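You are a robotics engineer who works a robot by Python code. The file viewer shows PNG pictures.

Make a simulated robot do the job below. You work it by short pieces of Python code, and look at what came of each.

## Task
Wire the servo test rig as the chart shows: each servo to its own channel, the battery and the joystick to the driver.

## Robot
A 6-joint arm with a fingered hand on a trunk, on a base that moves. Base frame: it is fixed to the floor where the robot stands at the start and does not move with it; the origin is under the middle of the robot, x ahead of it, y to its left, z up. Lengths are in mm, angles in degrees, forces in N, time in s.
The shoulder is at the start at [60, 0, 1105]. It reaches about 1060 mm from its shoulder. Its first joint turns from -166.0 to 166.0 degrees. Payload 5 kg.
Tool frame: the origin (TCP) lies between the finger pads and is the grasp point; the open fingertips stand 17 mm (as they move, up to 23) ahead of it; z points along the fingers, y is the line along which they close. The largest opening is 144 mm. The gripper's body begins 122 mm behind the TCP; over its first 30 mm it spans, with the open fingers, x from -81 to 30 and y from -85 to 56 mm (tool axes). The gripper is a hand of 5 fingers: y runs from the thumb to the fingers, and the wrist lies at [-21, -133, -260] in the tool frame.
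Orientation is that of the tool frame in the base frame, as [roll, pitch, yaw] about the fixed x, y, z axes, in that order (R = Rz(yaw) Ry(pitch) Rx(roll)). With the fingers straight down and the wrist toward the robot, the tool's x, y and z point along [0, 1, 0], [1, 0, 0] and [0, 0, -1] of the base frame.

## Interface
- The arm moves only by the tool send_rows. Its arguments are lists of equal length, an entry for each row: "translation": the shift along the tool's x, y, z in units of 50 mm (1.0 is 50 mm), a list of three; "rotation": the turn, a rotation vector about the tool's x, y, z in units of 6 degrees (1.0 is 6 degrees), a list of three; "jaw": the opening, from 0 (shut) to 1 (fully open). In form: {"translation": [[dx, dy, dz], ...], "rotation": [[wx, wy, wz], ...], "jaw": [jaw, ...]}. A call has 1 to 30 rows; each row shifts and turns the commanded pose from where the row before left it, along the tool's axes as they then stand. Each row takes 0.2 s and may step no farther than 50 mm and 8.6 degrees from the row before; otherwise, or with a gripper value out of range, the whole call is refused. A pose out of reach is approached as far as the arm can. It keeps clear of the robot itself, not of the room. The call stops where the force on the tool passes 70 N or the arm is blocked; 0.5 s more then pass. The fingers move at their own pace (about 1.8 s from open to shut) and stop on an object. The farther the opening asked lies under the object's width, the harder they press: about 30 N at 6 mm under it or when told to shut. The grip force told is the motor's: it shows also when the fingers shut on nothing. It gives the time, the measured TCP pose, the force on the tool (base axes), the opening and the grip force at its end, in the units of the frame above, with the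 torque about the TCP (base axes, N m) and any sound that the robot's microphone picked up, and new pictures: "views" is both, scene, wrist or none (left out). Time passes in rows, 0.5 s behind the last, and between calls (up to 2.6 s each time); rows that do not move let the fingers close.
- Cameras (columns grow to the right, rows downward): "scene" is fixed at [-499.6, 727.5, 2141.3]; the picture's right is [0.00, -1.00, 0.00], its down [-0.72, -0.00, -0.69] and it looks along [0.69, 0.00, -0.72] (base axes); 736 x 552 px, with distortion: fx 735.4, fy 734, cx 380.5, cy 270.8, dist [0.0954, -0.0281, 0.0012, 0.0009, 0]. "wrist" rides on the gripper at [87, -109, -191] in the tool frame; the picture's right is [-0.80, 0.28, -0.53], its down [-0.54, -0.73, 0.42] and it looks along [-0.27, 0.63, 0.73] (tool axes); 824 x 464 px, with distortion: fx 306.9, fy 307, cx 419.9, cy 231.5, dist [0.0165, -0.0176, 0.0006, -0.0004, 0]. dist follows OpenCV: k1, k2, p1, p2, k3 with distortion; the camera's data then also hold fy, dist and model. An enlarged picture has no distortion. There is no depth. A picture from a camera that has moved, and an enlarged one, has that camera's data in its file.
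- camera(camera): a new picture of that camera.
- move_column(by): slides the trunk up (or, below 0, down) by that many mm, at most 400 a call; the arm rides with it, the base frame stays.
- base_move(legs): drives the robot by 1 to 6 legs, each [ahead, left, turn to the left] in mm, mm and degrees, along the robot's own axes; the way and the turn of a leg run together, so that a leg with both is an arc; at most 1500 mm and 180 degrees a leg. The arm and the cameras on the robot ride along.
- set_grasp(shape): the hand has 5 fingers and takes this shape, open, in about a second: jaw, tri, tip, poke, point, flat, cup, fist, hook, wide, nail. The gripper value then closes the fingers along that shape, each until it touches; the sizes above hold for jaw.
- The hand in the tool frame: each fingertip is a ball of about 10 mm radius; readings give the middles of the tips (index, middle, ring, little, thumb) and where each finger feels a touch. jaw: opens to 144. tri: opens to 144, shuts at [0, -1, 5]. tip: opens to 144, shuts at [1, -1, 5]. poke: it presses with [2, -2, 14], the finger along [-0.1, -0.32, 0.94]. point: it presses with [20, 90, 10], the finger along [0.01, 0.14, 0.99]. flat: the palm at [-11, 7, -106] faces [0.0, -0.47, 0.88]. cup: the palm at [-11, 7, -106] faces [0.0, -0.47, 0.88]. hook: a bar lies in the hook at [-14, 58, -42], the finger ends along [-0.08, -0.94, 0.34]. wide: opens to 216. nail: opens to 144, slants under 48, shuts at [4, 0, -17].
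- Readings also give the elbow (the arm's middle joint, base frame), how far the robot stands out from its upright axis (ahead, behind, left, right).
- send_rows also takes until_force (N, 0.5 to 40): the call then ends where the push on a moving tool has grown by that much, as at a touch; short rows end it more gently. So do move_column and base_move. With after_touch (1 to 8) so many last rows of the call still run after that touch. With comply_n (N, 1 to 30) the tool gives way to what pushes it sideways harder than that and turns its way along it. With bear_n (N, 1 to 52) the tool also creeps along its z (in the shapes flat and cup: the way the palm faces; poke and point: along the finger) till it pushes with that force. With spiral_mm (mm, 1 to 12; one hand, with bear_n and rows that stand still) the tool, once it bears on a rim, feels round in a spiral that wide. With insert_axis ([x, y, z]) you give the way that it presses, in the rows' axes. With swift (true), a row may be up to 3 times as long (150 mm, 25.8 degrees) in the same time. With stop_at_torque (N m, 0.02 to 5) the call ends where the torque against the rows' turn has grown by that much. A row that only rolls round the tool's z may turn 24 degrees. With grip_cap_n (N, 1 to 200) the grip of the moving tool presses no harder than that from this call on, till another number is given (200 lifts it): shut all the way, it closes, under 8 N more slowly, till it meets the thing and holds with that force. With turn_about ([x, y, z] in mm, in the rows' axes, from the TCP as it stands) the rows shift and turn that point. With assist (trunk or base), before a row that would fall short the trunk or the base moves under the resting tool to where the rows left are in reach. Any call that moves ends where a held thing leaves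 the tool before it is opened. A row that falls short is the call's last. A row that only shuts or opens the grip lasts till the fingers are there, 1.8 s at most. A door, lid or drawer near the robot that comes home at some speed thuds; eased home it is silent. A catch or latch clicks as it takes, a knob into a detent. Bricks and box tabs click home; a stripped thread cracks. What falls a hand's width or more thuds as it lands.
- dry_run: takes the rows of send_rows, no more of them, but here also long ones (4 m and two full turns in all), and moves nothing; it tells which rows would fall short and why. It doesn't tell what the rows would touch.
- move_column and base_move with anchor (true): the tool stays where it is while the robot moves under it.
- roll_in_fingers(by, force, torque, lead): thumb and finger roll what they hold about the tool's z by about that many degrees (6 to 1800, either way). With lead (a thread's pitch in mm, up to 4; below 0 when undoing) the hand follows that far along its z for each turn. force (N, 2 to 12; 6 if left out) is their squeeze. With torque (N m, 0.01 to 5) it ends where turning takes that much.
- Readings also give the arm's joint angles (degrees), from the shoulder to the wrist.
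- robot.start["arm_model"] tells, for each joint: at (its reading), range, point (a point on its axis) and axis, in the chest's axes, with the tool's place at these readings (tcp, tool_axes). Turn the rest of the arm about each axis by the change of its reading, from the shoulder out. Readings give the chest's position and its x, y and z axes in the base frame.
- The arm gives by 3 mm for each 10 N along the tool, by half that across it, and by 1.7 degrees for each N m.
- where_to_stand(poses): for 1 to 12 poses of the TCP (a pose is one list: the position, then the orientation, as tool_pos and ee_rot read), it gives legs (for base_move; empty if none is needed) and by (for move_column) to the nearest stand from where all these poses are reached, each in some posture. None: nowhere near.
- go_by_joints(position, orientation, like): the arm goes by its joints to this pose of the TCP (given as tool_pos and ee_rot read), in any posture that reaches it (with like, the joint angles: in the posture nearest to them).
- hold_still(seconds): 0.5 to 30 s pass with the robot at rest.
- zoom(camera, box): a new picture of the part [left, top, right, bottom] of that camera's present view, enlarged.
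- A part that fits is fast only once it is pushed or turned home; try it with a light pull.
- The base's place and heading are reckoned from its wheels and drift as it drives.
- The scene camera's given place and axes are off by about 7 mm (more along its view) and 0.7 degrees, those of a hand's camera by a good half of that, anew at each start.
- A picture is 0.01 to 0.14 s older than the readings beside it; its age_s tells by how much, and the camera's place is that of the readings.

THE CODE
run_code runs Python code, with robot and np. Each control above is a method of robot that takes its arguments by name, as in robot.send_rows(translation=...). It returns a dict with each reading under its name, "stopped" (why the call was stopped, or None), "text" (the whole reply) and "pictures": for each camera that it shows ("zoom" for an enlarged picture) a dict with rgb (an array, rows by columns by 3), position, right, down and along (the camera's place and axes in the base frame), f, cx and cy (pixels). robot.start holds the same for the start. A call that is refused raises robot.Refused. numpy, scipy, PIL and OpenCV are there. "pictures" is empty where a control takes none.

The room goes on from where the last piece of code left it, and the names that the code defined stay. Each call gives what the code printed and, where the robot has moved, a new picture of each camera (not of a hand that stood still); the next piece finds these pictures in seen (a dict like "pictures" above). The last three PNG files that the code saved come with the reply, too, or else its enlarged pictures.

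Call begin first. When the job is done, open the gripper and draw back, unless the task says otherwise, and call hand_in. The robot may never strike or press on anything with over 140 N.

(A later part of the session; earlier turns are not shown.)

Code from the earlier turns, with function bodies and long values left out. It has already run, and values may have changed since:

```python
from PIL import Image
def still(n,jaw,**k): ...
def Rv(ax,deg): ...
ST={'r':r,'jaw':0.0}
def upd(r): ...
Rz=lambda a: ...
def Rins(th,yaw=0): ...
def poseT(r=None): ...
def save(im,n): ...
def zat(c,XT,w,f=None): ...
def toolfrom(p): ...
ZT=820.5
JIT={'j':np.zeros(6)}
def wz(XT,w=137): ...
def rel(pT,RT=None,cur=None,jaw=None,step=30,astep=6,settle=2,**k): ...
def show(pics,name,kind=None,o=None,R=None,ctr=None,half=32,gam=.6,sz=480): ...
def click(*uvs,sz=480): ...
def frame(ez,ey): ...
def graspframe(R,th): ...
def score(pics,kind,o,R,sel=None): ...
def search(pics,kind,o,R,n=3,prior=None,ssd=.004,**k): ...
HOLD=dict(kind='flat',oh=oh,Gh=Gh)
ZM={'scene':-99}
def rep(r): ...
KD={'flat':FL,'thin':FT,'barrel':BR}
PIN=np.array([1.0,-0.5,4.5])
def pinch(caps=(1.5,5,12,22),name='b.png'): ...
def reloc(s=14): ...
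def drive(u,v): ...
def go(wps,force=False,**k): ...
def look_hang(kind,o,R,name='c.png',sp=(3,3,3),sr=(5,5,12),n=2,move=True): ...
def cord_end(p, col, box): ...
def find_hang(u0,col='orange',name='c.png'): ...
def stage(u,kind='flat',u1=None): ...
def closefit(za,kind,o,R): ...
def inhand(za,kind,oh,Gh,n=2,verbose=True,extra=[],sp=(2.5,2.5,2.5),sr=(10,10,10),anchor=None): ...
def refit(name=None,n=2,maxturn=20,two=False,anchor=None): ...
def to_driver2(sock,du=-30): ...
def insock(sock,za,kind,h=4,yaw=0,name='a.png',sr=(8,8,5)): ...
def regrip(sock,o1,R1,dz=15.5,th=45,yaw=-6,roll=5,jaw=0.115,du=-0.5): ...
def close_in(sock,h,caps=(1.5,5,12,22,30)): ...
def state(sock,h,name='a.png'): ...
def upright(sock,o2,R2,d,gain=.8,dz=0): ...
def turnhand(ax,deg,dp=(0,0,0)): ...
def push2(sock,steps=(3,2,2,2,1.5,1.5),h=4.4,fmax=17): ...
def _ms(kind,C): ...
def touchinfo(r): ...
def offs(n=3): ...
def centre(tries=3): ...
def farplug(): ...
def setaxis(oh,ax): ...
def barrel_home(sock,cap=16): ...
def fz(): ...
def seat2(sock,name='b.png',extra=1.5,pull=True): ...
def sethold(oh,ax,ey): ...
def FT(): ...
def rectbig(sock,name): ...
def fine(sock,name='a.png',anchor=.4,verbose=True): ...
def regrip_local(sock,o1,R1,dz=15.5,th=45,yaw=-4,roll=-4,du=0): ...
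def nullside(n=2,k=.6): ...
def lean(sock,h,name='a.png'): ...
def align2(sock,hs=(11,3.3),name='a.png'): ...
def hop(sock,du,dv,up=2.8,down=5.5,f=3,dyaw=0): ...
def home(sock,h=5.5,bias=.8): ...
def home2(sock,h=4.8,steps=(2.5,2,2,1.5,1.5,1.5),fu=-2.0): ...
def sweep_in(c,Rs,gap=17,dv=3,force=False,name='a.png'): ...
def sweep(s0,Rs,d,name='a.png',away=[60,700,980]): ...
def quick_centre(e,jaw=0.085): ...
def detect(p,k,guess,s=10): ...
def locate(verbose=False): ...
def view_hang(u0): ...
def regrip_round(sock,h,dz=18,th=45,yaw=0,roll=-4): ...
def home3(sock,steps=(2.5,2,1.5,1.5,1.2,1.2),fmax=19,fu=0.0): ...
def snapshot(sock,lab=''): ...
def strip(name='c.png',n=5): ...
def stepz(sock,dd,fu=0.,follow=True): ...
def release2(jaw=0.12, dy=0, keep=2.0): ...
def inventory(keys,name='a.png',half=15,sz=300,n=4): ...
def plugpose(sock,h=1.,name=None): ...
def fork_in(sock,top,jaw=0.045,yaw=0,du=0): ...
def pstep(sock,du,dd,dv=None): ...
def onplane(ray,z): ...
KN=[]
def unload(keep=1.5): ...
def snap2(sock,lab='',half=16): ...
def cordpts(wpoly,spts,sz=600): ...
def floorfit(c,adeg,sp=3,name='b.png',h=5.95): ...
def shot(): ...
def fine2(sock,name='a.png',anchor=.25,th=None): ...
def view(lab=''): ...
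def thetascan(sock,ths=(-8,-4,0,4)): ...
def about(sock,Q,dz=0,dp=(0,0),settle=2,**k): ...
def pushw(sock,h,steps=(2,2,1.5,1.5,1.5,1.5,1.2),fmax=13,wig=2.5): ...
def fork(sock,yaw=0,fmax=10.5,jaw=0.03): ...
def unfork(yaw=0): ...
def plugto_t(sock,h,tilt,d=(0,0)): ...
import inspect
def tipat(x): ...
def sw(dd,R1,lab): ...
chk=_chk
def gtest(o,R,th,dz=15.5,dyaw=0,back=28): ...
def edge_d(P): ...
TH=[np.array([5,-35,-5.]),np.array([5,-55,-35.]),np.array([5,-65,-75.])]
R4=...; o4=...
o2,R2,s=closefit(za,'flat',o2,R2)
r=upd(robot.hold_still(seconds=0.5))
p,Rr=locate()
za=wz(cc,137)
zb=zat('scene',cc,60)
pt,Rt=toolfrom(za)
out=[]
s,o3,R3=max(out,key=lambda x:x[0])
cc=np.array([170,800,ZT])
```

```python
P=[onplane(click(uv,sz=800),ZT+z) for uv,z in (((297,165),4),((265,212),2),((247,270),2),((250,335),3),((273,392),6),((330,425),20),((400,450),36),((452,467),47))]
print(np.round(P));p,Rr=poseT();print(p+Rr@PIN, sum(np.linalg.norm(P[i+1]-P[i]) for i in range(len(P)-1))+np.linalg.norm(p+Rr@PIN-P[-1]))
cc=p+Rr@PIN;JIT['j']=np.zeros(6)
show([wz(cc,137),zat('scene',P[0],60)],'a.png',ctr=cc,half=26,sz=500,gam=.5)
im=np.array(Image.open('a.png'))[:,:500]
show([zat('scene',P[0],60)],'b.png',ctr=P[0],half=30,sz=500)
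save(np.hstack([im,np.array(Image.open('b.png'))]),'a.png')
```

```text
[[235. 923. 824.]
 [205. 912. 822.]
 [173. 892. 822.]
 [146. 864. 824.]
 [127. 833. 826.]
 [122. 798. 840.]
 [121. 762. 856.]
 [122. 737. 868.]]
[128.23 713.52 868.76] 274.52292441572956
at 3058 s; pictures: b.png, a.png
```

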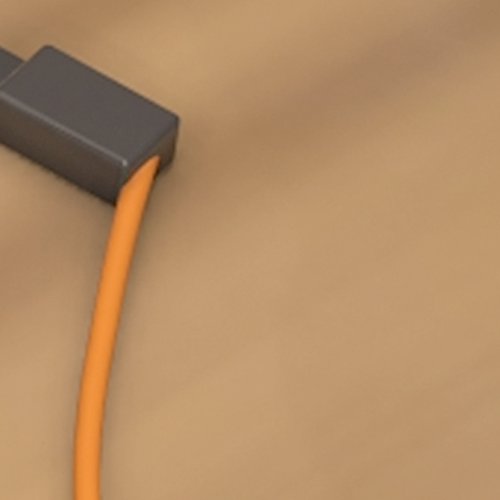

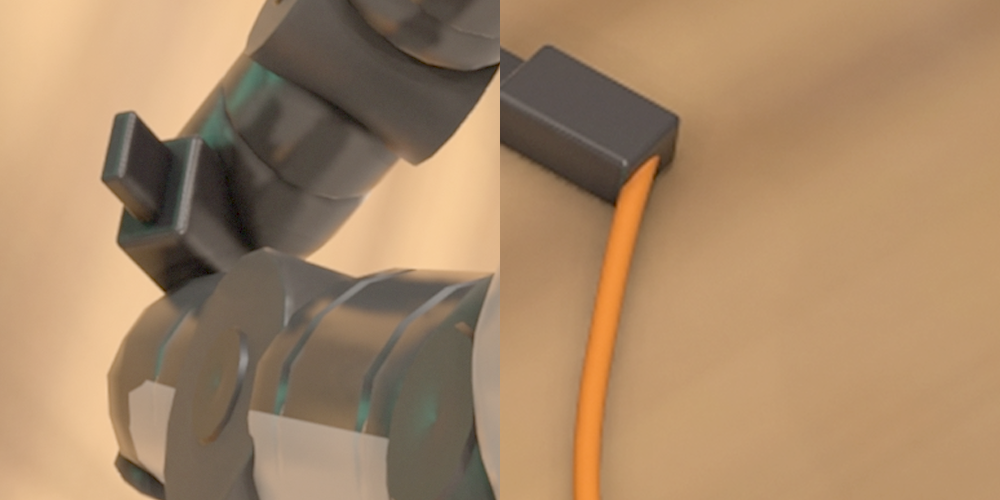

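```python
drive(-15,145);reloc();print(poseT()[0])
u=98
def pinat(x,R_): return (np.array(x,float)-R_@PIN,R_)
wp=[pinat((u,668,862),Rins(33,-5)),pinat((u,650,825),Rins(45,-5)),pinat((u,656,798),Rins(52,-5)),pinat((u,667,787),Rins(56,-5))]
print(chk(wp),chk(wp+[pinat((u+4,632,795),Rins(54,0))]))
go(wp,step=6,astep=3,settle=0,until_force=4);upd(still(2,0));rep(ST['r'])
p,Rr=poseT();cc=p+Rr@PIN;JIT['j']=np.zeros(6)
show([wz(cc,200)],'b.png',ctr=cc,half=45,sz=500,gam=.5)
cc=np.array([160,790,ZT]);show([zat('scene',cc,170)],'a.png',ctr=cc,half=170,sz=600)
```

```text
base [-13.15 143.9 ] None
8 offset [-0.34 -1.37] sd [0.37 0.1 ]
reloc [ 0.71 -0.86 -0.09] inliers 7 of 8
[112.23 684.39 872.2 ]
{'ok': True, 'margin': 8, 'jump': 11, 'err': np.float64(0.0001), 'umax': 233, 'q6min': 58, 'q': array([ -4.,  38.,   0., 138., -55., -73., -43.])} {'ok': True, 'margin': 8, 'jump': 11, 'err': np.float64(0.0001), 'umax': 235, 'q6min': 58, 'q': array([  2.,  35.,   0., 139., -67., -72., -39.])}
{'contact_force': [-0.1, -0.6, -0.8], 'touch': [[1.9, 7.3, 5.9], None, None, None, [0.4, -5.3, 5.4]], 'width': 0.0, 'gripper_force': 11.7} [] None
at 3072 s; pictures: scene, wrist, b.png, a.png
```

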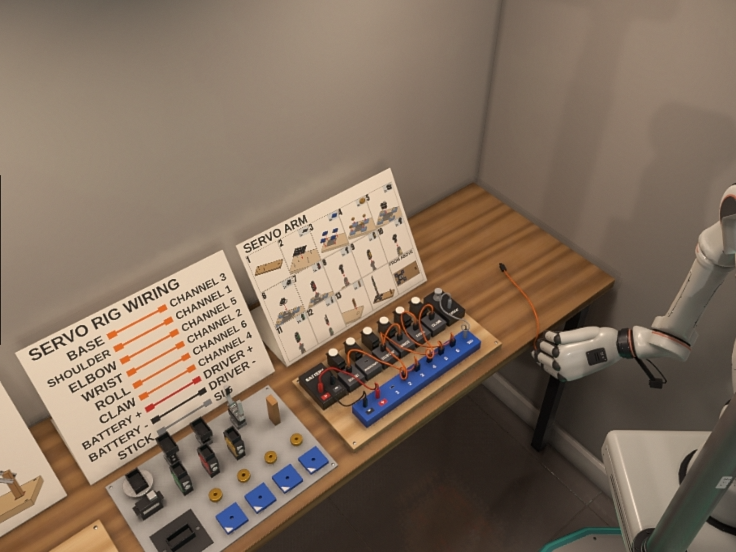

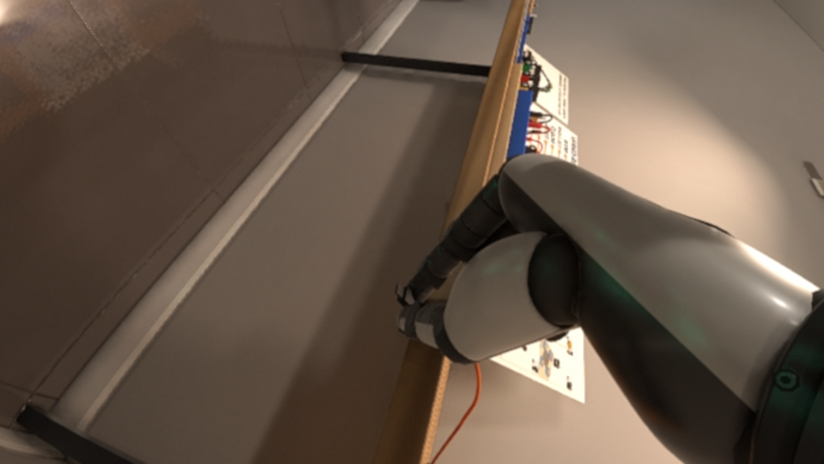

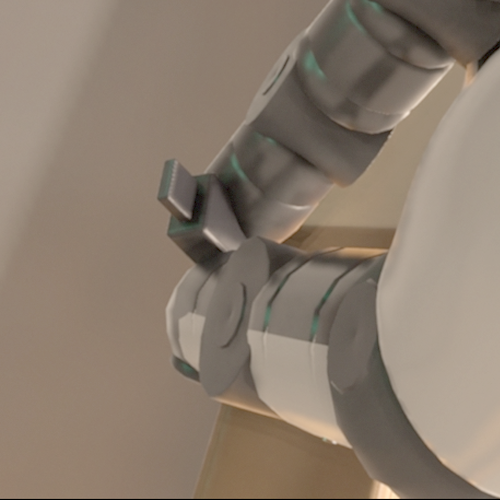

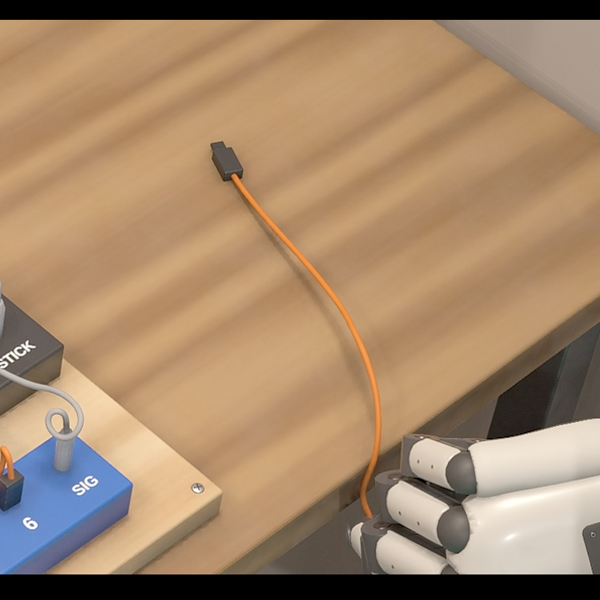

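```python
go([pinat((u,652,794),Rins(66,-3))],step=4,astep=2,settle=2,until_force=4)
cc=np.array([160,790,ZT]);show([zat('scene',cc,170)],'b.png',ctr=cc,half=170,sz=500);i1=np.array(Image.open('b.png'))
for j in (0.06,0.11,0.17): ST['jaw']=j;upd(still(2,j))
p,Rr=poseT();cc2=p+Rr@PIN;JIT['j']=np.zeros(6)
show([zat('scene',cc,170)],'b.png',ctr=cc,half=170,sz=500);i2=np.array(Image.open('b.png'))
show([wz(cc2,200)],'b.png',ctr=cc2,half=45,sz=500,gam=.5);i3=np.array(Image.open('b.png'))
save(np.hstack([i1,i2,i3]),'a.png');print(cc2,ST['r']['joint angles'])
```

```text
[ 98.28 653.04 793.68] [1.7, 43.7, 0.0, 138.6, -52.0, -85.2, -52.9]
at 3077 s; pictures: scene, wrist, b.png, a.png
```

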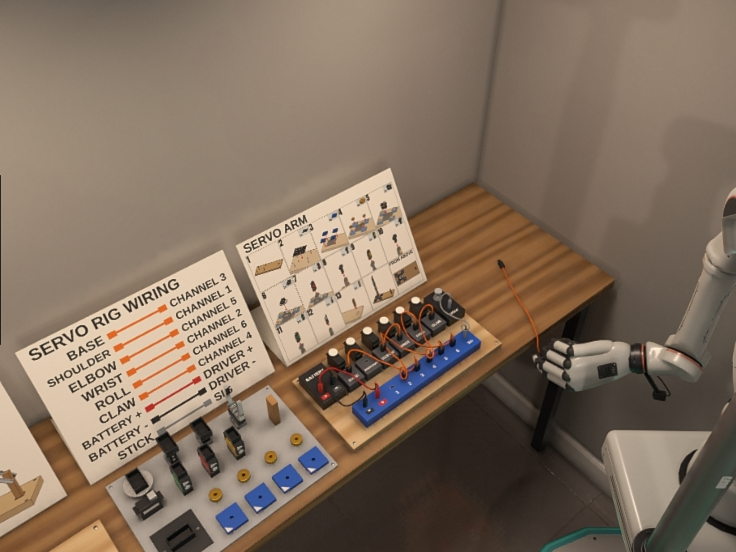

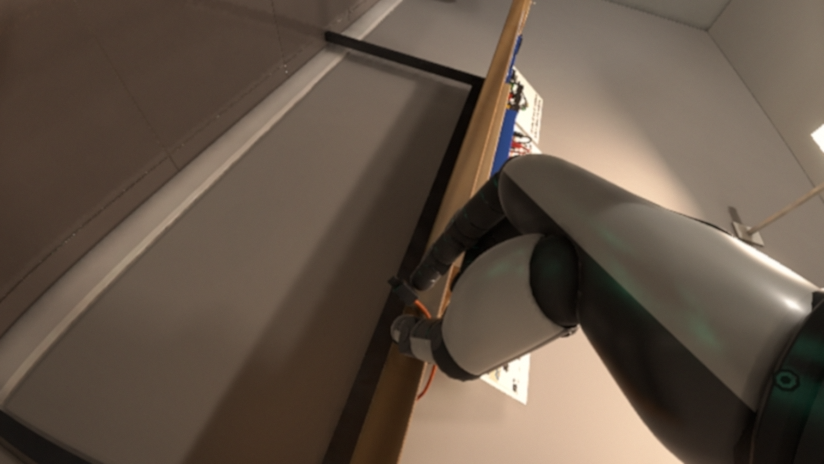

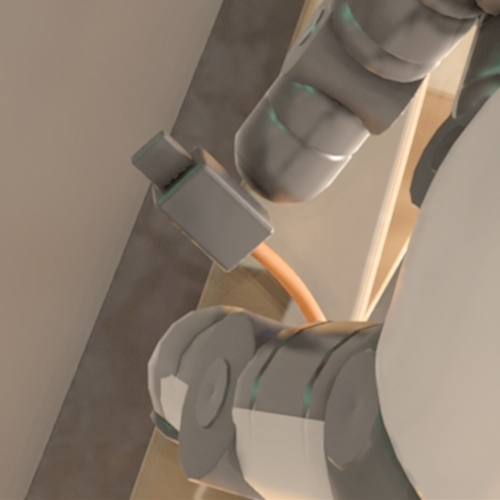

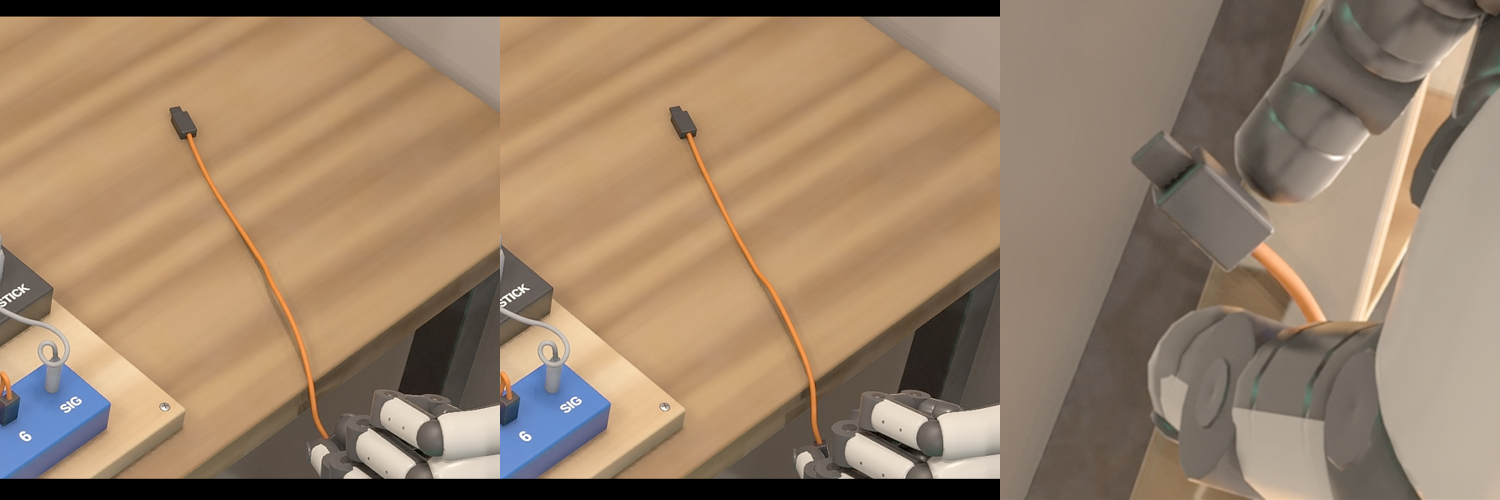

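```python
p,Rr=poseT();ST['cur']=(p,Rr)
wp=[(p+[4,-22,14],Rins(60,0)),(p+[20,-34,30],Rins(50,5)),(np.array([140,612,835.]),Rins(42,10))];print(chk(wp))
go(wp,step=6,astep=3,until_force=3)
upd(robot.hold_still(seconds=0.5));locate()
cc=np.array([98,652,790.]);za=wz(cc,160);zb=zat('scene',cc,60);show([za,zb],'a.png',ctr=cc,half=35,sz=500)
```

```text
{'ok': True, 'margin': 7, 'jump': 10, 'err': np.float64(0.0001), 'umax': 299, 'q6min': 71, 'q': array([  4.,  27.,   0., 129., -96., -72.,  -9.])}
at 3082 s; pictures: scene, wrist, a.png
```

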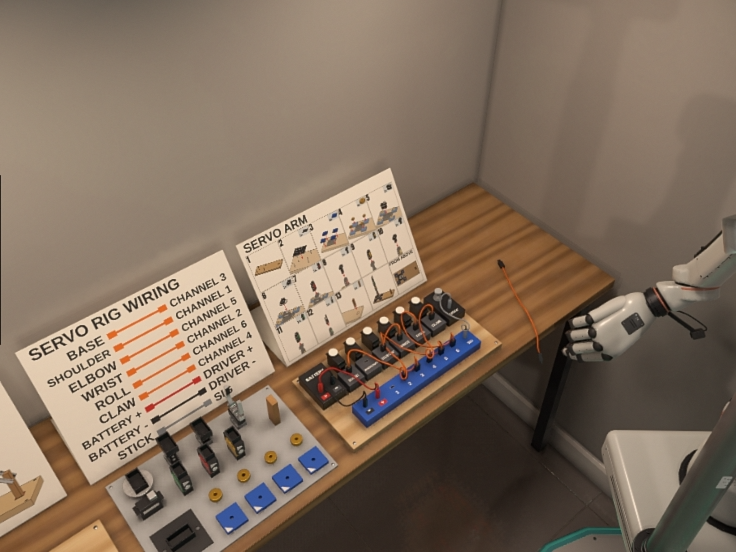

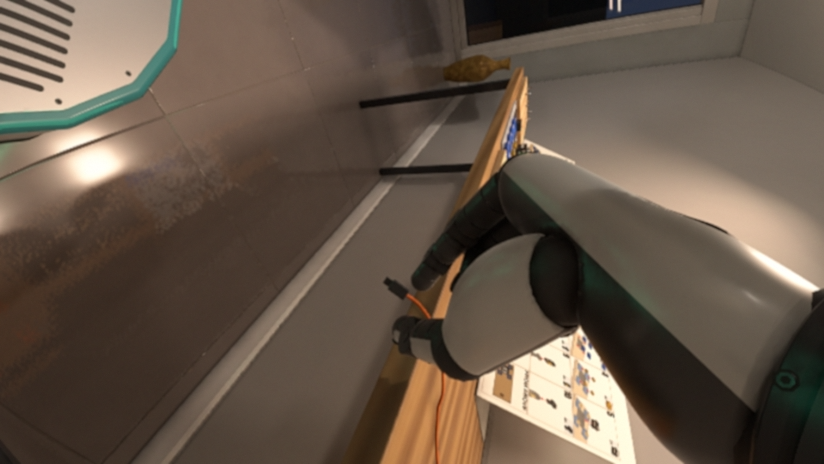

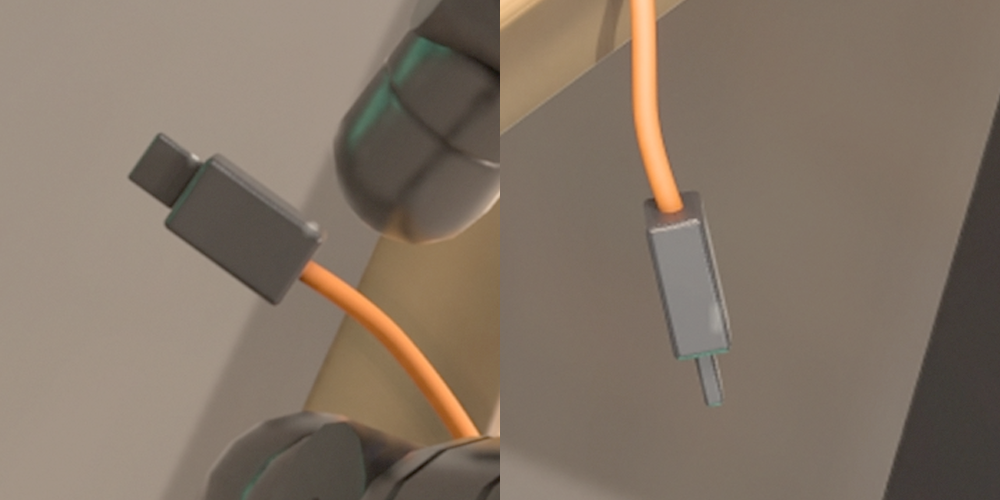

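```python
top,e=click((305,268),(672,208),sz=500);tip_,e2=click((145,156),(714,400),sz=500);print(top,e,tip_,e2)
ax=(tip_-top)/np.linalg.norm(tip_-top)
o,R,s=look_hang('flat',top+19.5*ax,frame(ax,[-np.cos(.6),-np.sin(.6),0.4]),sp=(2,2,2),sr=(5,5,15),n=3,move=False)
print(R.round(2))
for th in (47,52): gtest(o,R,th)
```

```text
[ 92.13 661.62 793.9 ] [0.31, 0.31] [ 88.36 645.79 771.14] [0.11, 0.11]
hang [ 89.33 650.45 777.44] score 0.98 each [0.99, 0.97] axis [-0.15 -0.56 -0.81] yaw 42.3
[[ 0.76 -0.63 -0.15]
 [-0.59 -0.58 -0.56]
 [ 0.27  0.52 -0.81]]
47 0 {'ok': False, 'margin': 22, 'jump': 7, 'err': np.float64(0.0), 'umax': 363, 'q6min': 76, 'q': array([ -10.,   66.,    0.,   74.,  -91., -131.,   49.])} z axis [-0.66  0.05 -0.75] knuckles v [653. 684. 710.] z [844. 847. 856.] cam [324. 642. 846.] wrist [341. 740. 930.]
52 0 {'ok': False, 'margin': 22, 'jump': 8, 'err': np.float64(0.0), 'umax': 372, 'q6min': 76, 'q': array([  -8.,   65.,    0.,   76.,  -90., -130.,   44.])} z axis [-0.69  0.12 -0.71] knuckles v [651. 681. 706.] z [845. 849. 859.] cam [325. 629. 833.] wrist [351. 721. 921.]
at 3082 s; pictures: scene, wrist, c.png
```

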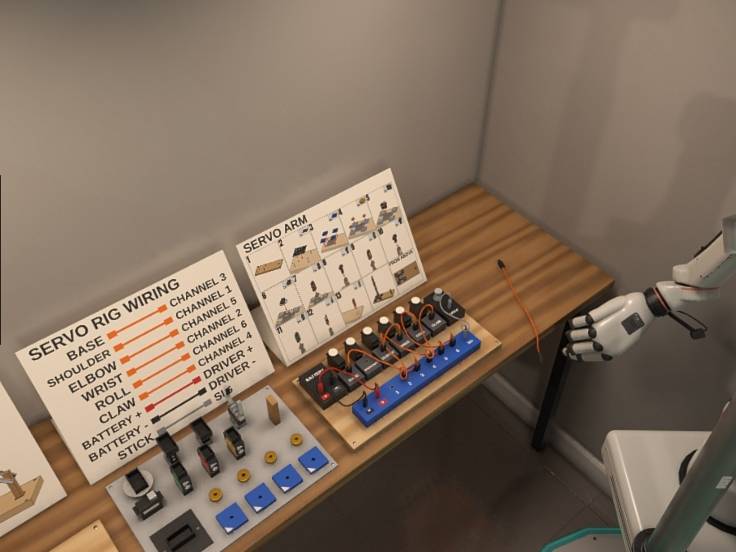

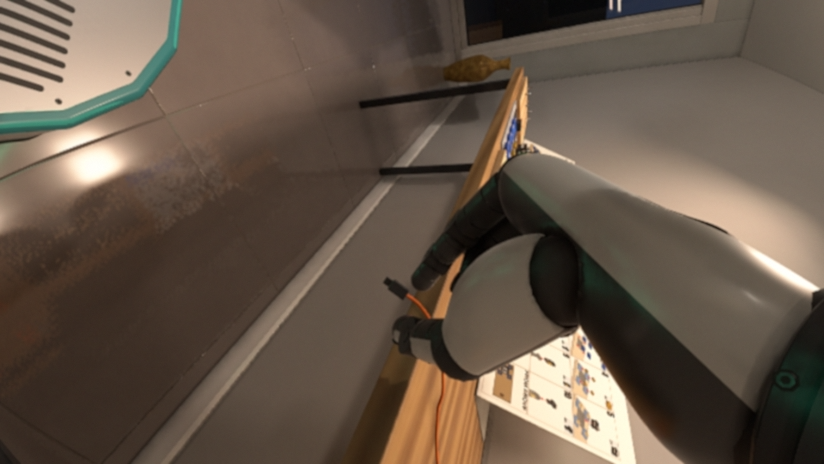

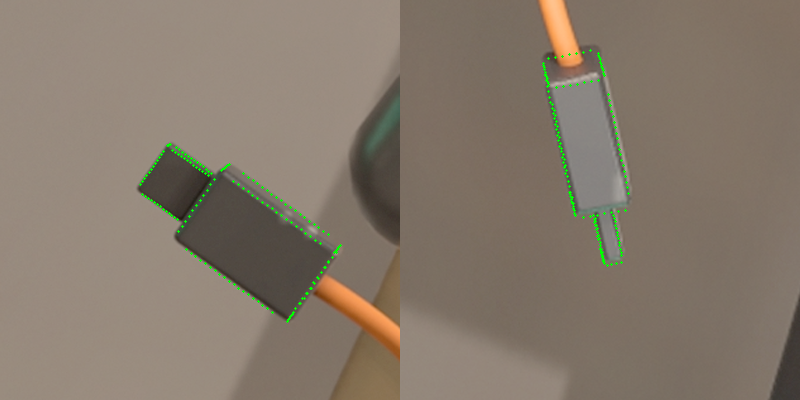

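```python
oH,RH=o.copy(),R.copy()
Rq=Rv([0,1,0],-6.5)@RH;Rg,G=graspframe(Rq,48);pg=oH-14*RH[:,2]-Rg@PIN
wp=[(pg+28*Rq[:,0]+[0,-10,8],Rg),(pg+20*Rq[:,0],Rg),(pg,Rg)];print(chk(wp),edge_d(np.array([pg+Rg@k for k in KN+TH])).round(), RH.T@Rg[:,1])
go(wp[:1],jaw=0.15,step=12,astep=4)
go(wp[1:],step=5,settle=3,until_force=3)
JIT['j']=np.zeros(6);za=wz(oH,137);pt,Rt=toolfrom(za)
o2,R2,s=closefit(za,'flat',oH,RH);print('closefit pinch',R2.T@(pt+Rt@PIN-o2),'%.2f'%s,ST['S'],'two-view pinch',RH.T@(pt+Rt@PIN-oH))
o4,R4,s4=search([za],'flat',o2,R2,n=1,sp=(1,1,1),sr=(2,2,2),prior=lambda oo,Rr:np.r_[(oo-o2)/10],ssd=.0005);print('by size',R4.T@(pt+Rt@PIN-o4),R4.T@Rt[:,1])
zb=zat('scene',oH,60)
show([za,zb],'a.png','flat',o2,R2,half=28,sz=450);print(ST['r']['fingertips'],ST['r']['width'])
```

```text
{'ok': False, 'margin': 22, 'jump': 6, 'err': np.float64(0.0), 'umax': 348, 'q6min': 75, 'q': array([ -11.,   61.,    0.,   79.,  -99., -122.,   44.])} [41. 24. 33. 14.  4.  3.] [-0.06  1.    0.07]
NOT MOVED {'ok': False, 'margin': 22, 'jump': 6, 'err': np.float64(0.0), 'umax': 348, 'q6min': 76, 'q': array([  -8.,   57.,    0.,   83., -101., -123.,   43.])} every row is in reach
fingertips at the last pose, as now bent (base frame): [[543.0, 308.0, 817.0], [593.0, 277.0, 869.0], [610.0, 289.0, 886.0], [620.0, 298.0, 898.0], [584.0, 298.0, 798.0]]
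Traceback (most recent call last):
  File "code404", line 4, in <module>
    go(wp[:1],jaw=0.15,step=12,astep=4)
    ~~^^^^^^^^^^^^^^^^^^^^^^^^^^^^^^^^^
  File "code61", line 5, in go
    if not((c['ok'] and 'every row' in t) or force): print('NOT MOVED',c,t[:300]);raise RuntimeError('path check')
                                                                                  ^^^^^^^^^^^^^^^^^^^^^^^^^^^^^^^^
RuntimeError: path check
at 3082 s; pictures: scene, wrist
```

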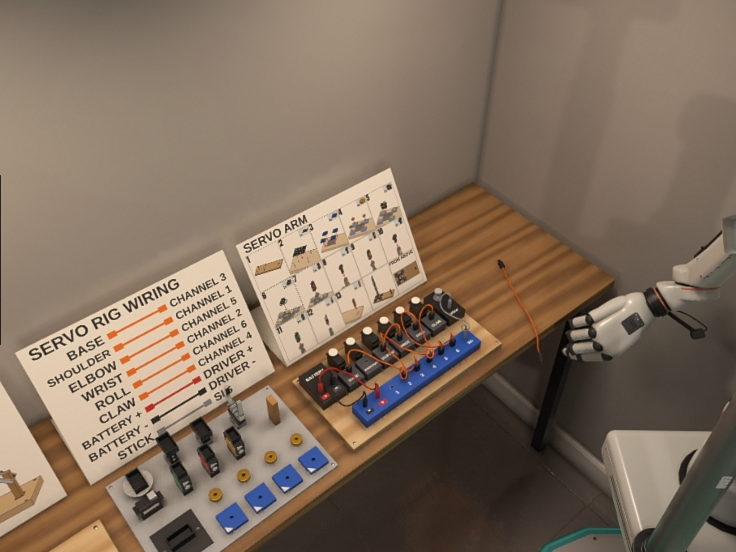

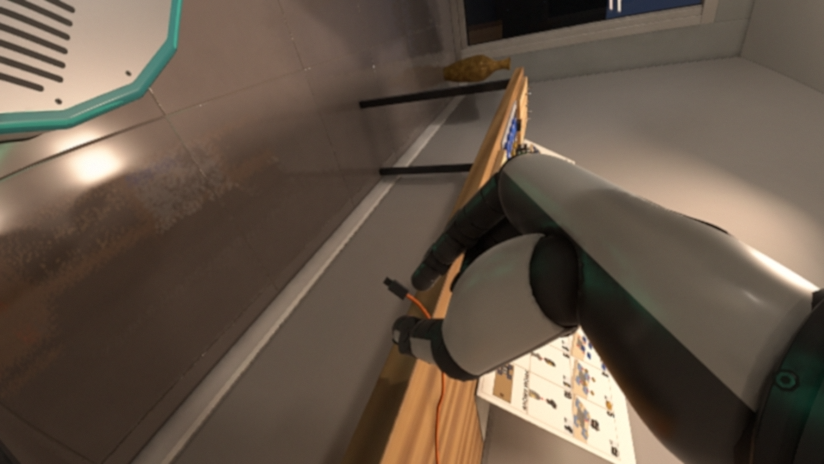

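```python
go([((130,620,900),Rins(35,5)),((60,650,980),Rins(25))],step=15,astep=4)
drive(-25,90);reloc()
pc=oH-11*RH[:,2];best=[]
for th in (35,45,55,65):
  for yw in range(0,46,5):
    for ro in range(-10,31,5):
        Rg=Rv(Rz(yw)@[0,1,0],ro)@Rins(th,yw)
        pg=pc-Rg@PIN;w=pg+Rg@[-21,-133,-260]
        dk=edge_d(np.array([pg+Rg@k for k in KN+TH])).min()
        y=RH.T@Rg[:,1];m=np.degrees(np.arctan2(y[0],y[1]));t=np.degrees(np.arcsin(y[2]))
        if w[0]<328 and dk>19: best.append((np.hypot(m,.8*t),th,yw,ro,m,t,dk,w[0]))
best.sort()
for b in best[:8]:
    Rg=Rv(Rz(b[2])@[0,1,0],b[3])@Rins(b[1],b[2]);pg=pc-Rg@PIN
    print(np.round(b,1),chk([(pg-30*Rg[:,2],Rg),(pg,Rg)]), 'th in hand %.0f'%np.degrees(np.arccos(Rg[:,2]@RH[:,2])))
```

```text
base [-24.7   90.31] None
4 offset [ 0.85 -0.88] sd [0.17 0.25]
reloc: too few
[ 18.6  35.   30.   15.  -16.5  10.8  21.5 320.1] {'ok': True, 'margin': 23, 'jump': 6, 'err': np.float64(0.0), 'umax': 334, 'q6min': 73, 'q': array([  -8.,   54.,    0.,   90.,  -99., -100.,   23.])} th in hand 60
[ 19.7  45.   35.   10.  -14.   17.3  19.3 325. ] {'ok': True, 'margin': 23, 'jump': 7, 'err': np.float64(0.0), 'umax': 341, 'q6min': 73, 'q': array([ -6.,  53.,   0.,  93., -98., -99.,   8.])} th in hand 69
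[ 22.   35.   25.   15.  -20.9   8.7  24.6 317.3] {'ok': True, 'margin': 23, 'jump': 5, 'err': np.float64(0.0), 'umax': 331, 'q6min': 73, 'q': array([ -7.,  52.,   0.,  94., -98., -95.,  21.])} th in hand 62
[ 22.   45.   25.   15.  -20.9   8.7  25.5 327. ] {'ok': True, 'margin': 22, 'jump': 7, 'err': np.float64(0.0), 'umax': 341, 'q6min': 72, 'q': array([ -4.,  53.,   0.,  98., -91., -96.,   9.])} th in hand 72
[ 22.3  35.   30.   10.  -18.7  15.3  21.5 305.3] {'ok': True, 'margin': 23, 'jump': 5, 'err': np.float64(0.0), 'umax': 318, 'q6min': 72, 'q': array([  -9.,   50.,    0.,   94., -103.,  -93.,   18.])} th in hand 61
[ 22.3  45.   30.   10.  -18.7  15.3  22.3 320.2] {'ok': True, 'margin': 22, 'jump': 7, 'err': np.float64(0.0), 'umax': 334, 'q6min': 72, 'q': array([ -5.,  52.,   0.,  97., -96., -94.,   6.])} th in hand 71
[ 22.9  35.   20.   20.  -22.8   2.   27.2 327.4] {'ok': True, 'margin': 23, 'jump': 5, 'err': np.float64(0.0), 'umax': 342, 'q6min': 73, 'q': array([ -5.,  54.,   0.,  94., -93., -98.,  23.])} th in hand 64
[ 23.   65.   15.   30.  -21.8  -8.9  33.5 325.1] {'ok': True, 'margin': 19, 'jump': 8, 'err': np.float64(0.0), 'umax': 339, 'q6min': 71, 'q': array([   3.,   64.,    0.,  103.,  -63., -114.,   -2.])} th in hand 96
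at 3087 s; pictures: scene, wrist, 7285_zoom.png, 7286_zoom.png, 7287_zoom.png
```

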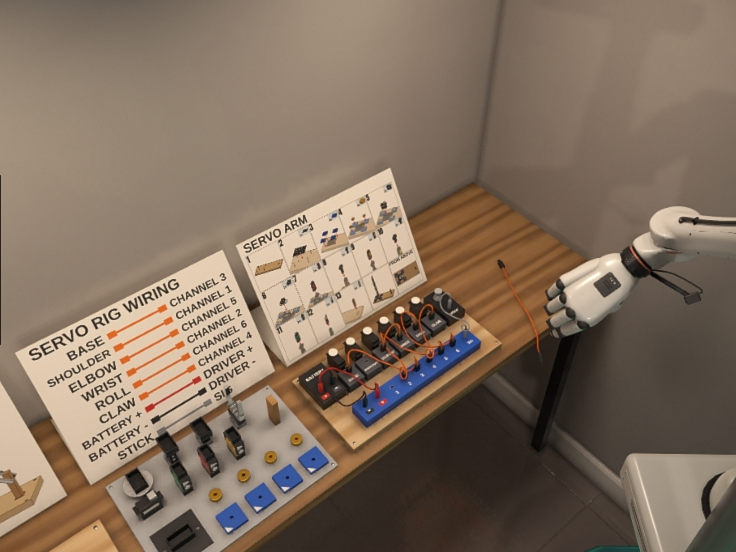

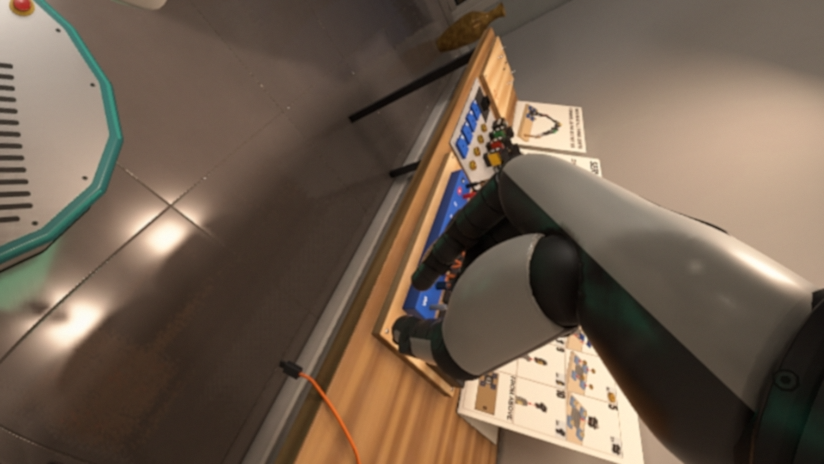

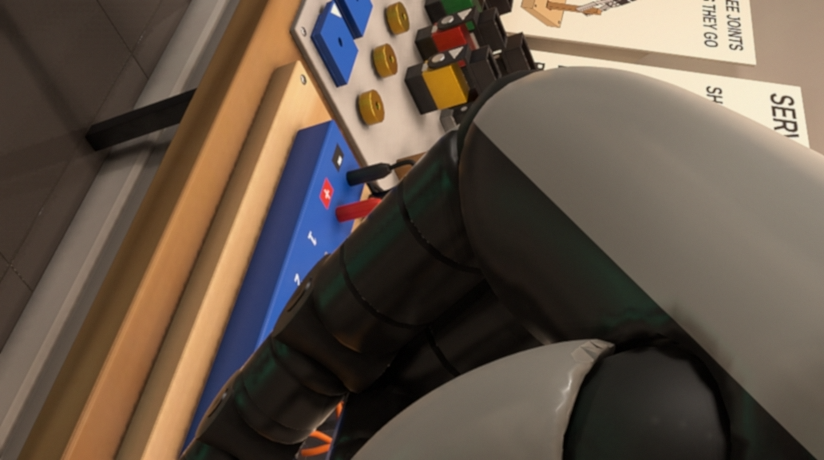

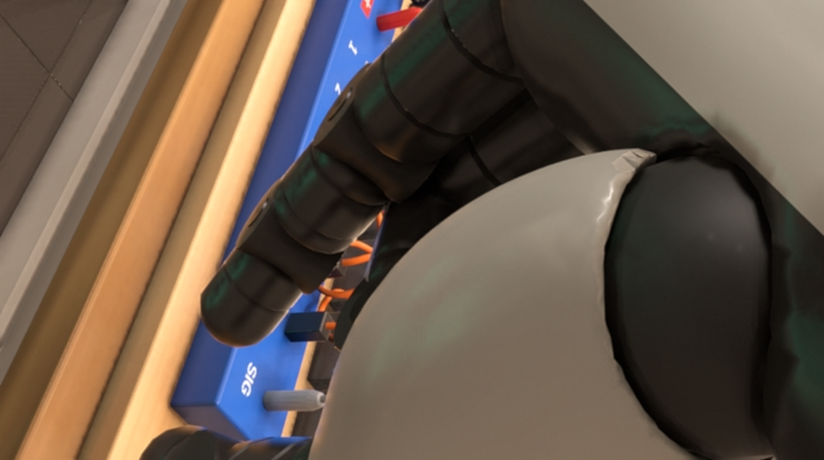

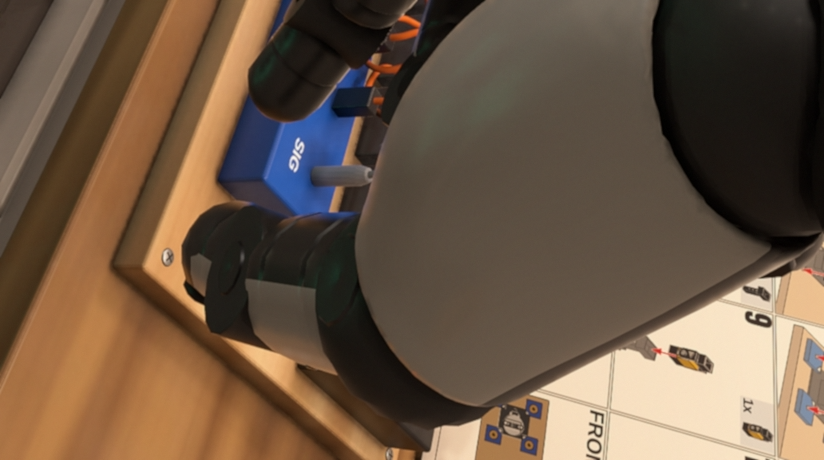

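```python
go([((-20,660,1020),Rins(20))],step=20,astep=4);reloc()
best=[]
for th in range(10,50,3):
  for yw in range(0,56,4):
    for ro in range(-10,36,3):
        Rg=Rv(Rz(yw)@[0,1,0],ro)@Rins(th,yw)
        pg=oH-13.5*RH[:,2]-Rg@PIN;w=pg+Rg@[-21,-133,-260]
        dk=edge_d(np.array([pg+Rg@k for k in KN+TH])).min()
        y=RH.T@Rg[:,1];m=np.degrees(np.arctan2(y[0],y[1]));t=np.degrees(np.arcsin(y[2]));a=Rg.T@RH[:,2];ti=np.degrees(np.arctan2(a[0],a[2]))
        if w[0]<326 and dk>18 and 42<ti<52: best.append((np.hypot(m,.8*t),th,yw,ro,m,t,dk,w[0],ti))
best.sort()
for b in best[:8]:
    Rg=Rv(Rz(b[2])@[0,1,0],b[3])@Rins(b[1],b[2]);pg=oH-13.5*RH[:,2]-Rg@PIN
    print(np.round(b,1),chk([(pg+25*RH[:,0]+[0,-15,10],Rg),(pg,Rg)]),edge_d(np.array([pg+Rg@k for k in KN+TH])).round())
show([wz(np.array([0,0,0.])+poseT()[0],400)],'a.png',ctr=poseT()[0],half=90,sz=600)
```

```text
13 offset [2.4 0.8] sd [0.11 0.37]
reloc [-0.56  1.38  0.16] inliers 12 of 13
[ 16.7  25.   28.   20.  -16.1   5.4  18.4 319.6  50.4] {'ok': True, 'margin': 35, 'jump': 5, 'err': np.float64(0.0), 'umax': 339, 'q6min': 73, 'q': array([  -9.,   58.,    0.,   81., -100., -108.,   40.])} [38. 23. 35. 20. 18. 26.]
[ 18.2  19.   24.   23.  -18.1   1.1  19.  321.2  45.9] {'ok': True, 'margin': 35, 'jump': 5, 'err': np.float64(0.0), 'umax': 340, 'q6min': 74, 'q': array([ -10.,   60.,    0.,   77.,  -98., -111.,   50.])} [32. 19. 30. 22. 19. 24.]
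[ 18.2  22.   24.   23.  -18.1   1.1  20.9 325.3  48.9] {'ok': True, 'margin': 35, 'jump': 5, 'err': np.float64(0.0), 'umax': 345, 'q6min': 73, 'q': array([  -9.,   59.,    0.,   80.,  -97., -109.,   45.])} [34. 21. 32. 23. 21. 27.]
[ 18.6  25.   28.   17.  -17.4   8.1  18.7 310.6  50.5] {'ok': True, 'margin': 35, 'jump': 5, 'err': np.float64(0.0), 'umax': 330, 'q6min': 73, 'q': array([ -10.,   56.,    0.,   84., -102., -103.,   37.])} [38. 23. 36. 20. 19. 29.]
[ 19.7  19.   24.   20.  -19.5   3.8  18.8 312.   46. ] {'ok': True, 'margin': 35, 'jump': 4, 'err': np.float64(0.0), 'umax': 331, 'q6min': 73, 'q': array([ -10.,   58.,    0.,   80., -101., -107.,   47.])} [32. 19. 30. 22. 19. 27.]
[ 19.7  22.   24.   20.  -19.5   3.8  20.6 316.3  49. ] {'ok': True, 'margin': 35, 'jump': 4, 'err': np.float64(0.0), 'umax': 336, 'q6min': 73, 'q': array([  -9.,   57.,    0.,   82., -100., -105.,   43.])} [34. 21. 33. 22. 21. 29.]
[ 19.7  25.   24.   20.  -19.5   3.8  22.5 320.3  52. ] {'ok': True, 'margin': 35, 'jump': 5, 'err': np.float64(0.0), 'umax': 340, 'q6min': 73, 'q': array([  -9.,   56.,    0.,   84.,  -99., -104.,   39.])} [36. 22. 35. 23. 23. 32.]
[ 20.6  25.   28.   14.  -18.7  10.8  19.2 301.2  50.7] {'ok': True, 'margin': 35, 'jump': 5, 'err': np.float64(0.0), 'umax': 320, 'q6min': 73, 'q': array([ -10.,   53.,    0.,   86., -105.,  -99.,   34.])} [39. 22. 37. 20. 19. 33.]
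at 3089 s; pictures: scene, wrist, a.png
```

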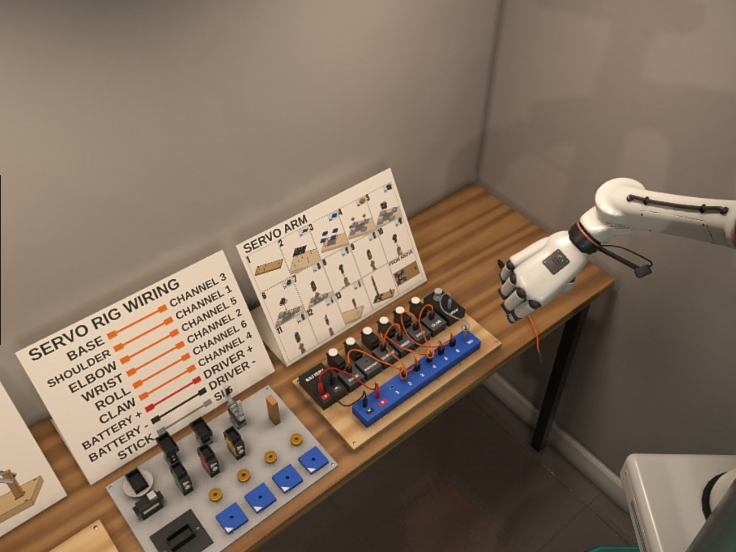

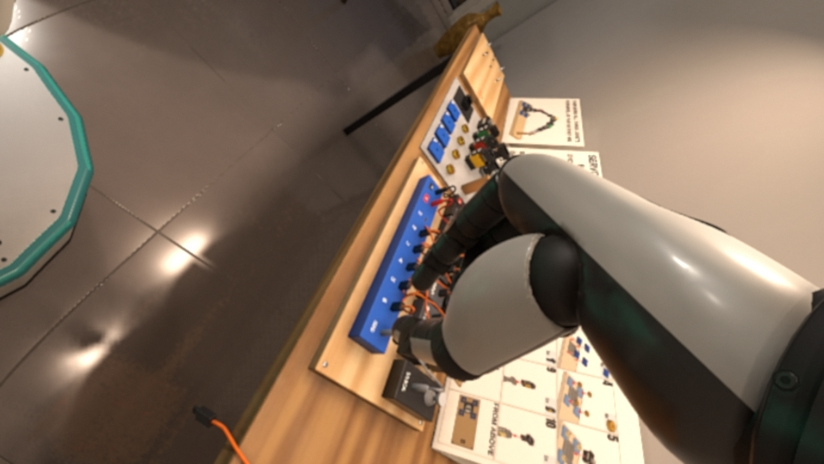

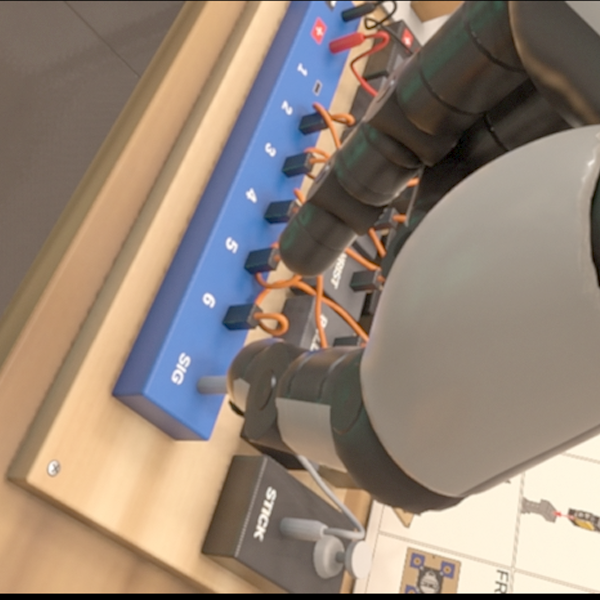

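```python
go([((110,615,900),Rins(35,5)),(np.array([140,612,835.]),Rins(42,10))],step=15,astep=4)
o,R,s=look_hang('flat',oH,RH,sp=(2,2,2),sr=(3,3,5),n=2,move=False);oH,RH=o.copy(),R.copy()
Rg=Rv(Rz(24)@[0,1,0],20)@Rins(22,24);pg=oH-13.5*RH[:,2]-Rg@PIN
wp=[(pg+[20,-32,16],Rg),(pg+[11,-15,6],Rg),(pg,Rg)];print(chk(wp))
go(wp[:1],jaw=0.15,step=12,astep=4)
go(wp[1:],step=4,settle=3,until_force=2.5)
JIT['j']=np.zeros(6);za=wz(oH,137);pt,Rt=toolfrom(za)
o2,R2,s=closefit(za,'flat',oH,RH);print('closefit pinch',R2.T@(pt+Rt@PIN-o2),'%.2f'%s,ST['S'],'two-view pinch',RH.T@(pt+Rt@PIN-oH))
o4,R4,s4=search([za],'flat',o2,R2,n=1,sp=(1,1,1),sr=(2,2,2),prior=lambda oo,Rr:np.r_[(oo-o2)/10],ssd=.0005);print('by size',R4.T@(pt+Rt@PIN-o4),R4.T@Rt[:,1])
zb=zat('scene',oH,60)
show([za,zb],'a.png','flat',o2,R2,half=28,sz=450);print(ST['r']['fingertips'],ST['r']['width'],FT(),ST['r'].get('touch'))
```

```text
hang [ 88.72 649.59 777.06] score 0.91 each [0.98, 0.84] axis [-0.15 -0.56 -0.82] yaw 42.9
{'ok': True, 'margin': 31, 'jump': 6, 'err': np.float64(0.0), 'umax': 336, 'q6min': 76, 'q': array([ -10.,   57.,    0.,   83., -100., -105.,   42.])}
closefit pinch [  1.25   0.39 -11.88] 0.98 1.002155289994122 two-view pinch [  0.62  -0.28 -14.2 ]
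by size [  0.05   0.56 -11.56] [-0.31  0.95  0.05]
[[-0.2, 20.7, 5.5], [-11.9, -5.9, -66.4], [-34.6, -9.4, -78.8], [-51.7, -11.6, -88.9], [0.0, -21.9, 4.8]] 21.1 [ 0.02  0.19 -0.2 ] None
at 3100 s; pictures: scene, wrist, c.png, a.png
```

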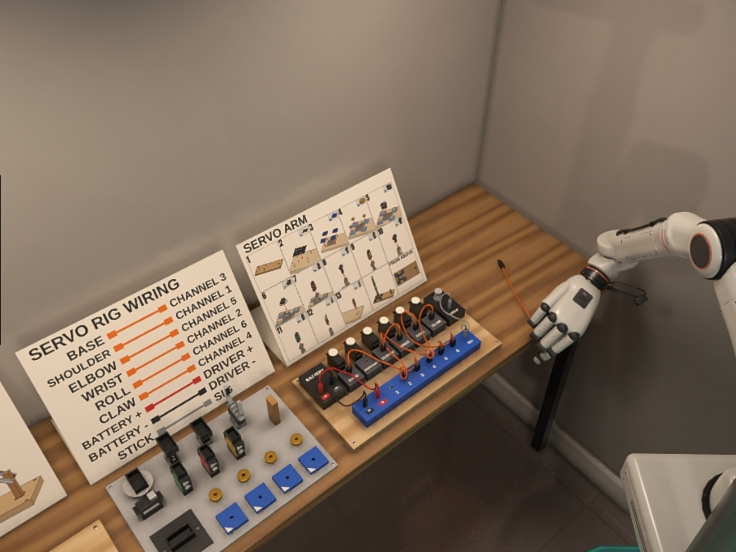

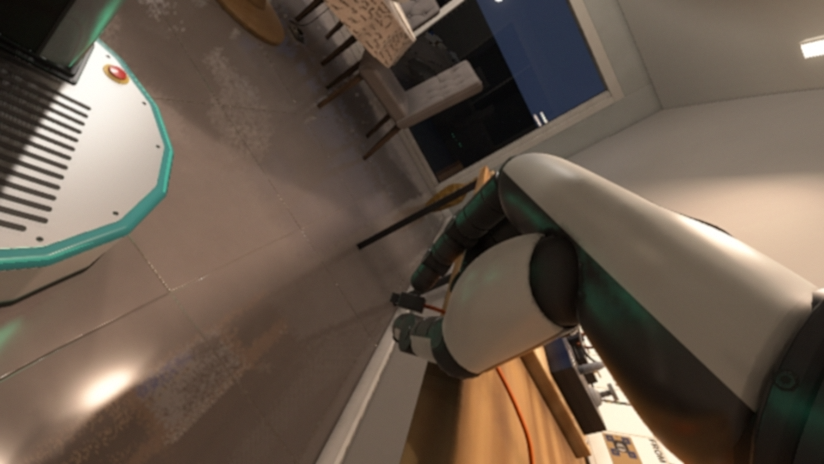

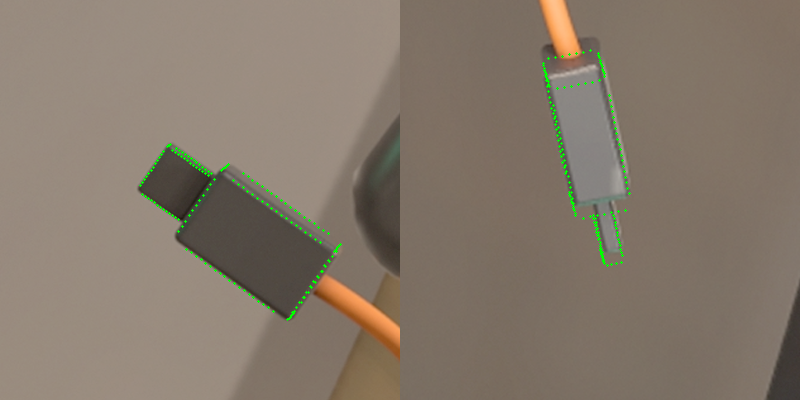

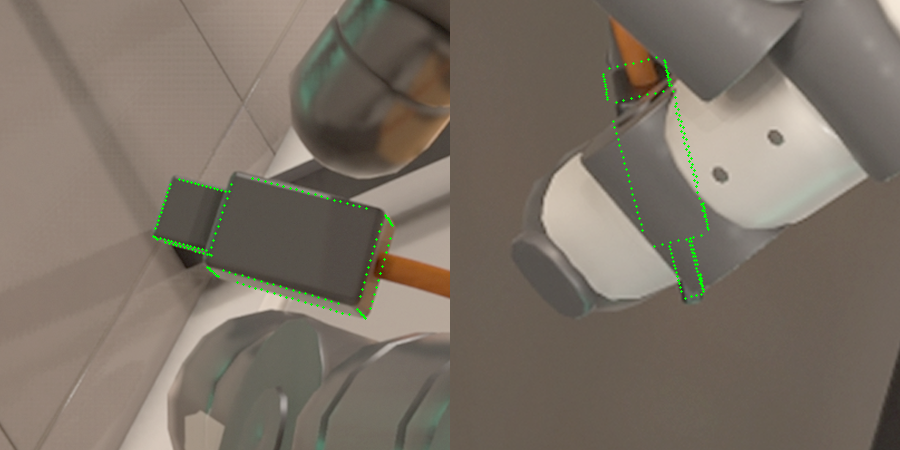

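```python
cur4=R4.T@(pt+Rt@PIN-o4);rel(pt+R4@(np.array([-1.5,0,-13.5])-cur4),Rt,cur=(pt,Rt),settle=3,until_force=2.5)
JIT['j']=np.zeros(6);za=wz(oH,137);pt,Rt=toolfrom(za)
o4,R4,s4=search([za],'flat',o4,R4,n=1,sp=(1,1,1),sr=(2,2,2),prior=lambda oo,Rr:np.r_[(oo-o4)/10],ssd=.0005);print('by size',R4.T@(pt+Rt@PIN-o4),R4.T@Rt[:,1])
HOLD.update(kind='flat',oh=Rt.T@(o4-pt),Gh=Rt.T@R4,yaw=0)
pinch(caps=(1.5,));touchinfo(ST['r'])
r=upd(still(3,0));touchinfo(r)
```

```text
by size [ -1.56   0.11 -13.39] [-0.31  0.95  0.05]
1.5 4.8 1.5 [[0.9, 5.0, 6.0], None, None, None, [0.8, -6.5, 4.4]]
score 0.98 scale 1.000 shoulder [12.9  -1.24 12.37] axis [ 0.85 -0.06  0.53] theta 58.1 ey [0.02 1.   0.08] pinch in plug [  0.07   0.   -14.17]
w 4.8 F 1.5 idx [ 1.7 11.9  5.8] th [  0.1 -15.7   3.8] contact-tip (plug axes) [-0.97 -6.88 -0.16] [0.37 9.23 0.35]
w 4.7 F 1.4 idx [ 1.7 11.9  5.8] th [  0.1 -15.7   3.8] contact-tip (plug axes) [-0.81 -6.65  0.45] [1.05 9.1  0.52]
at 3103 s; pictures: scene, wrist, b.png
```

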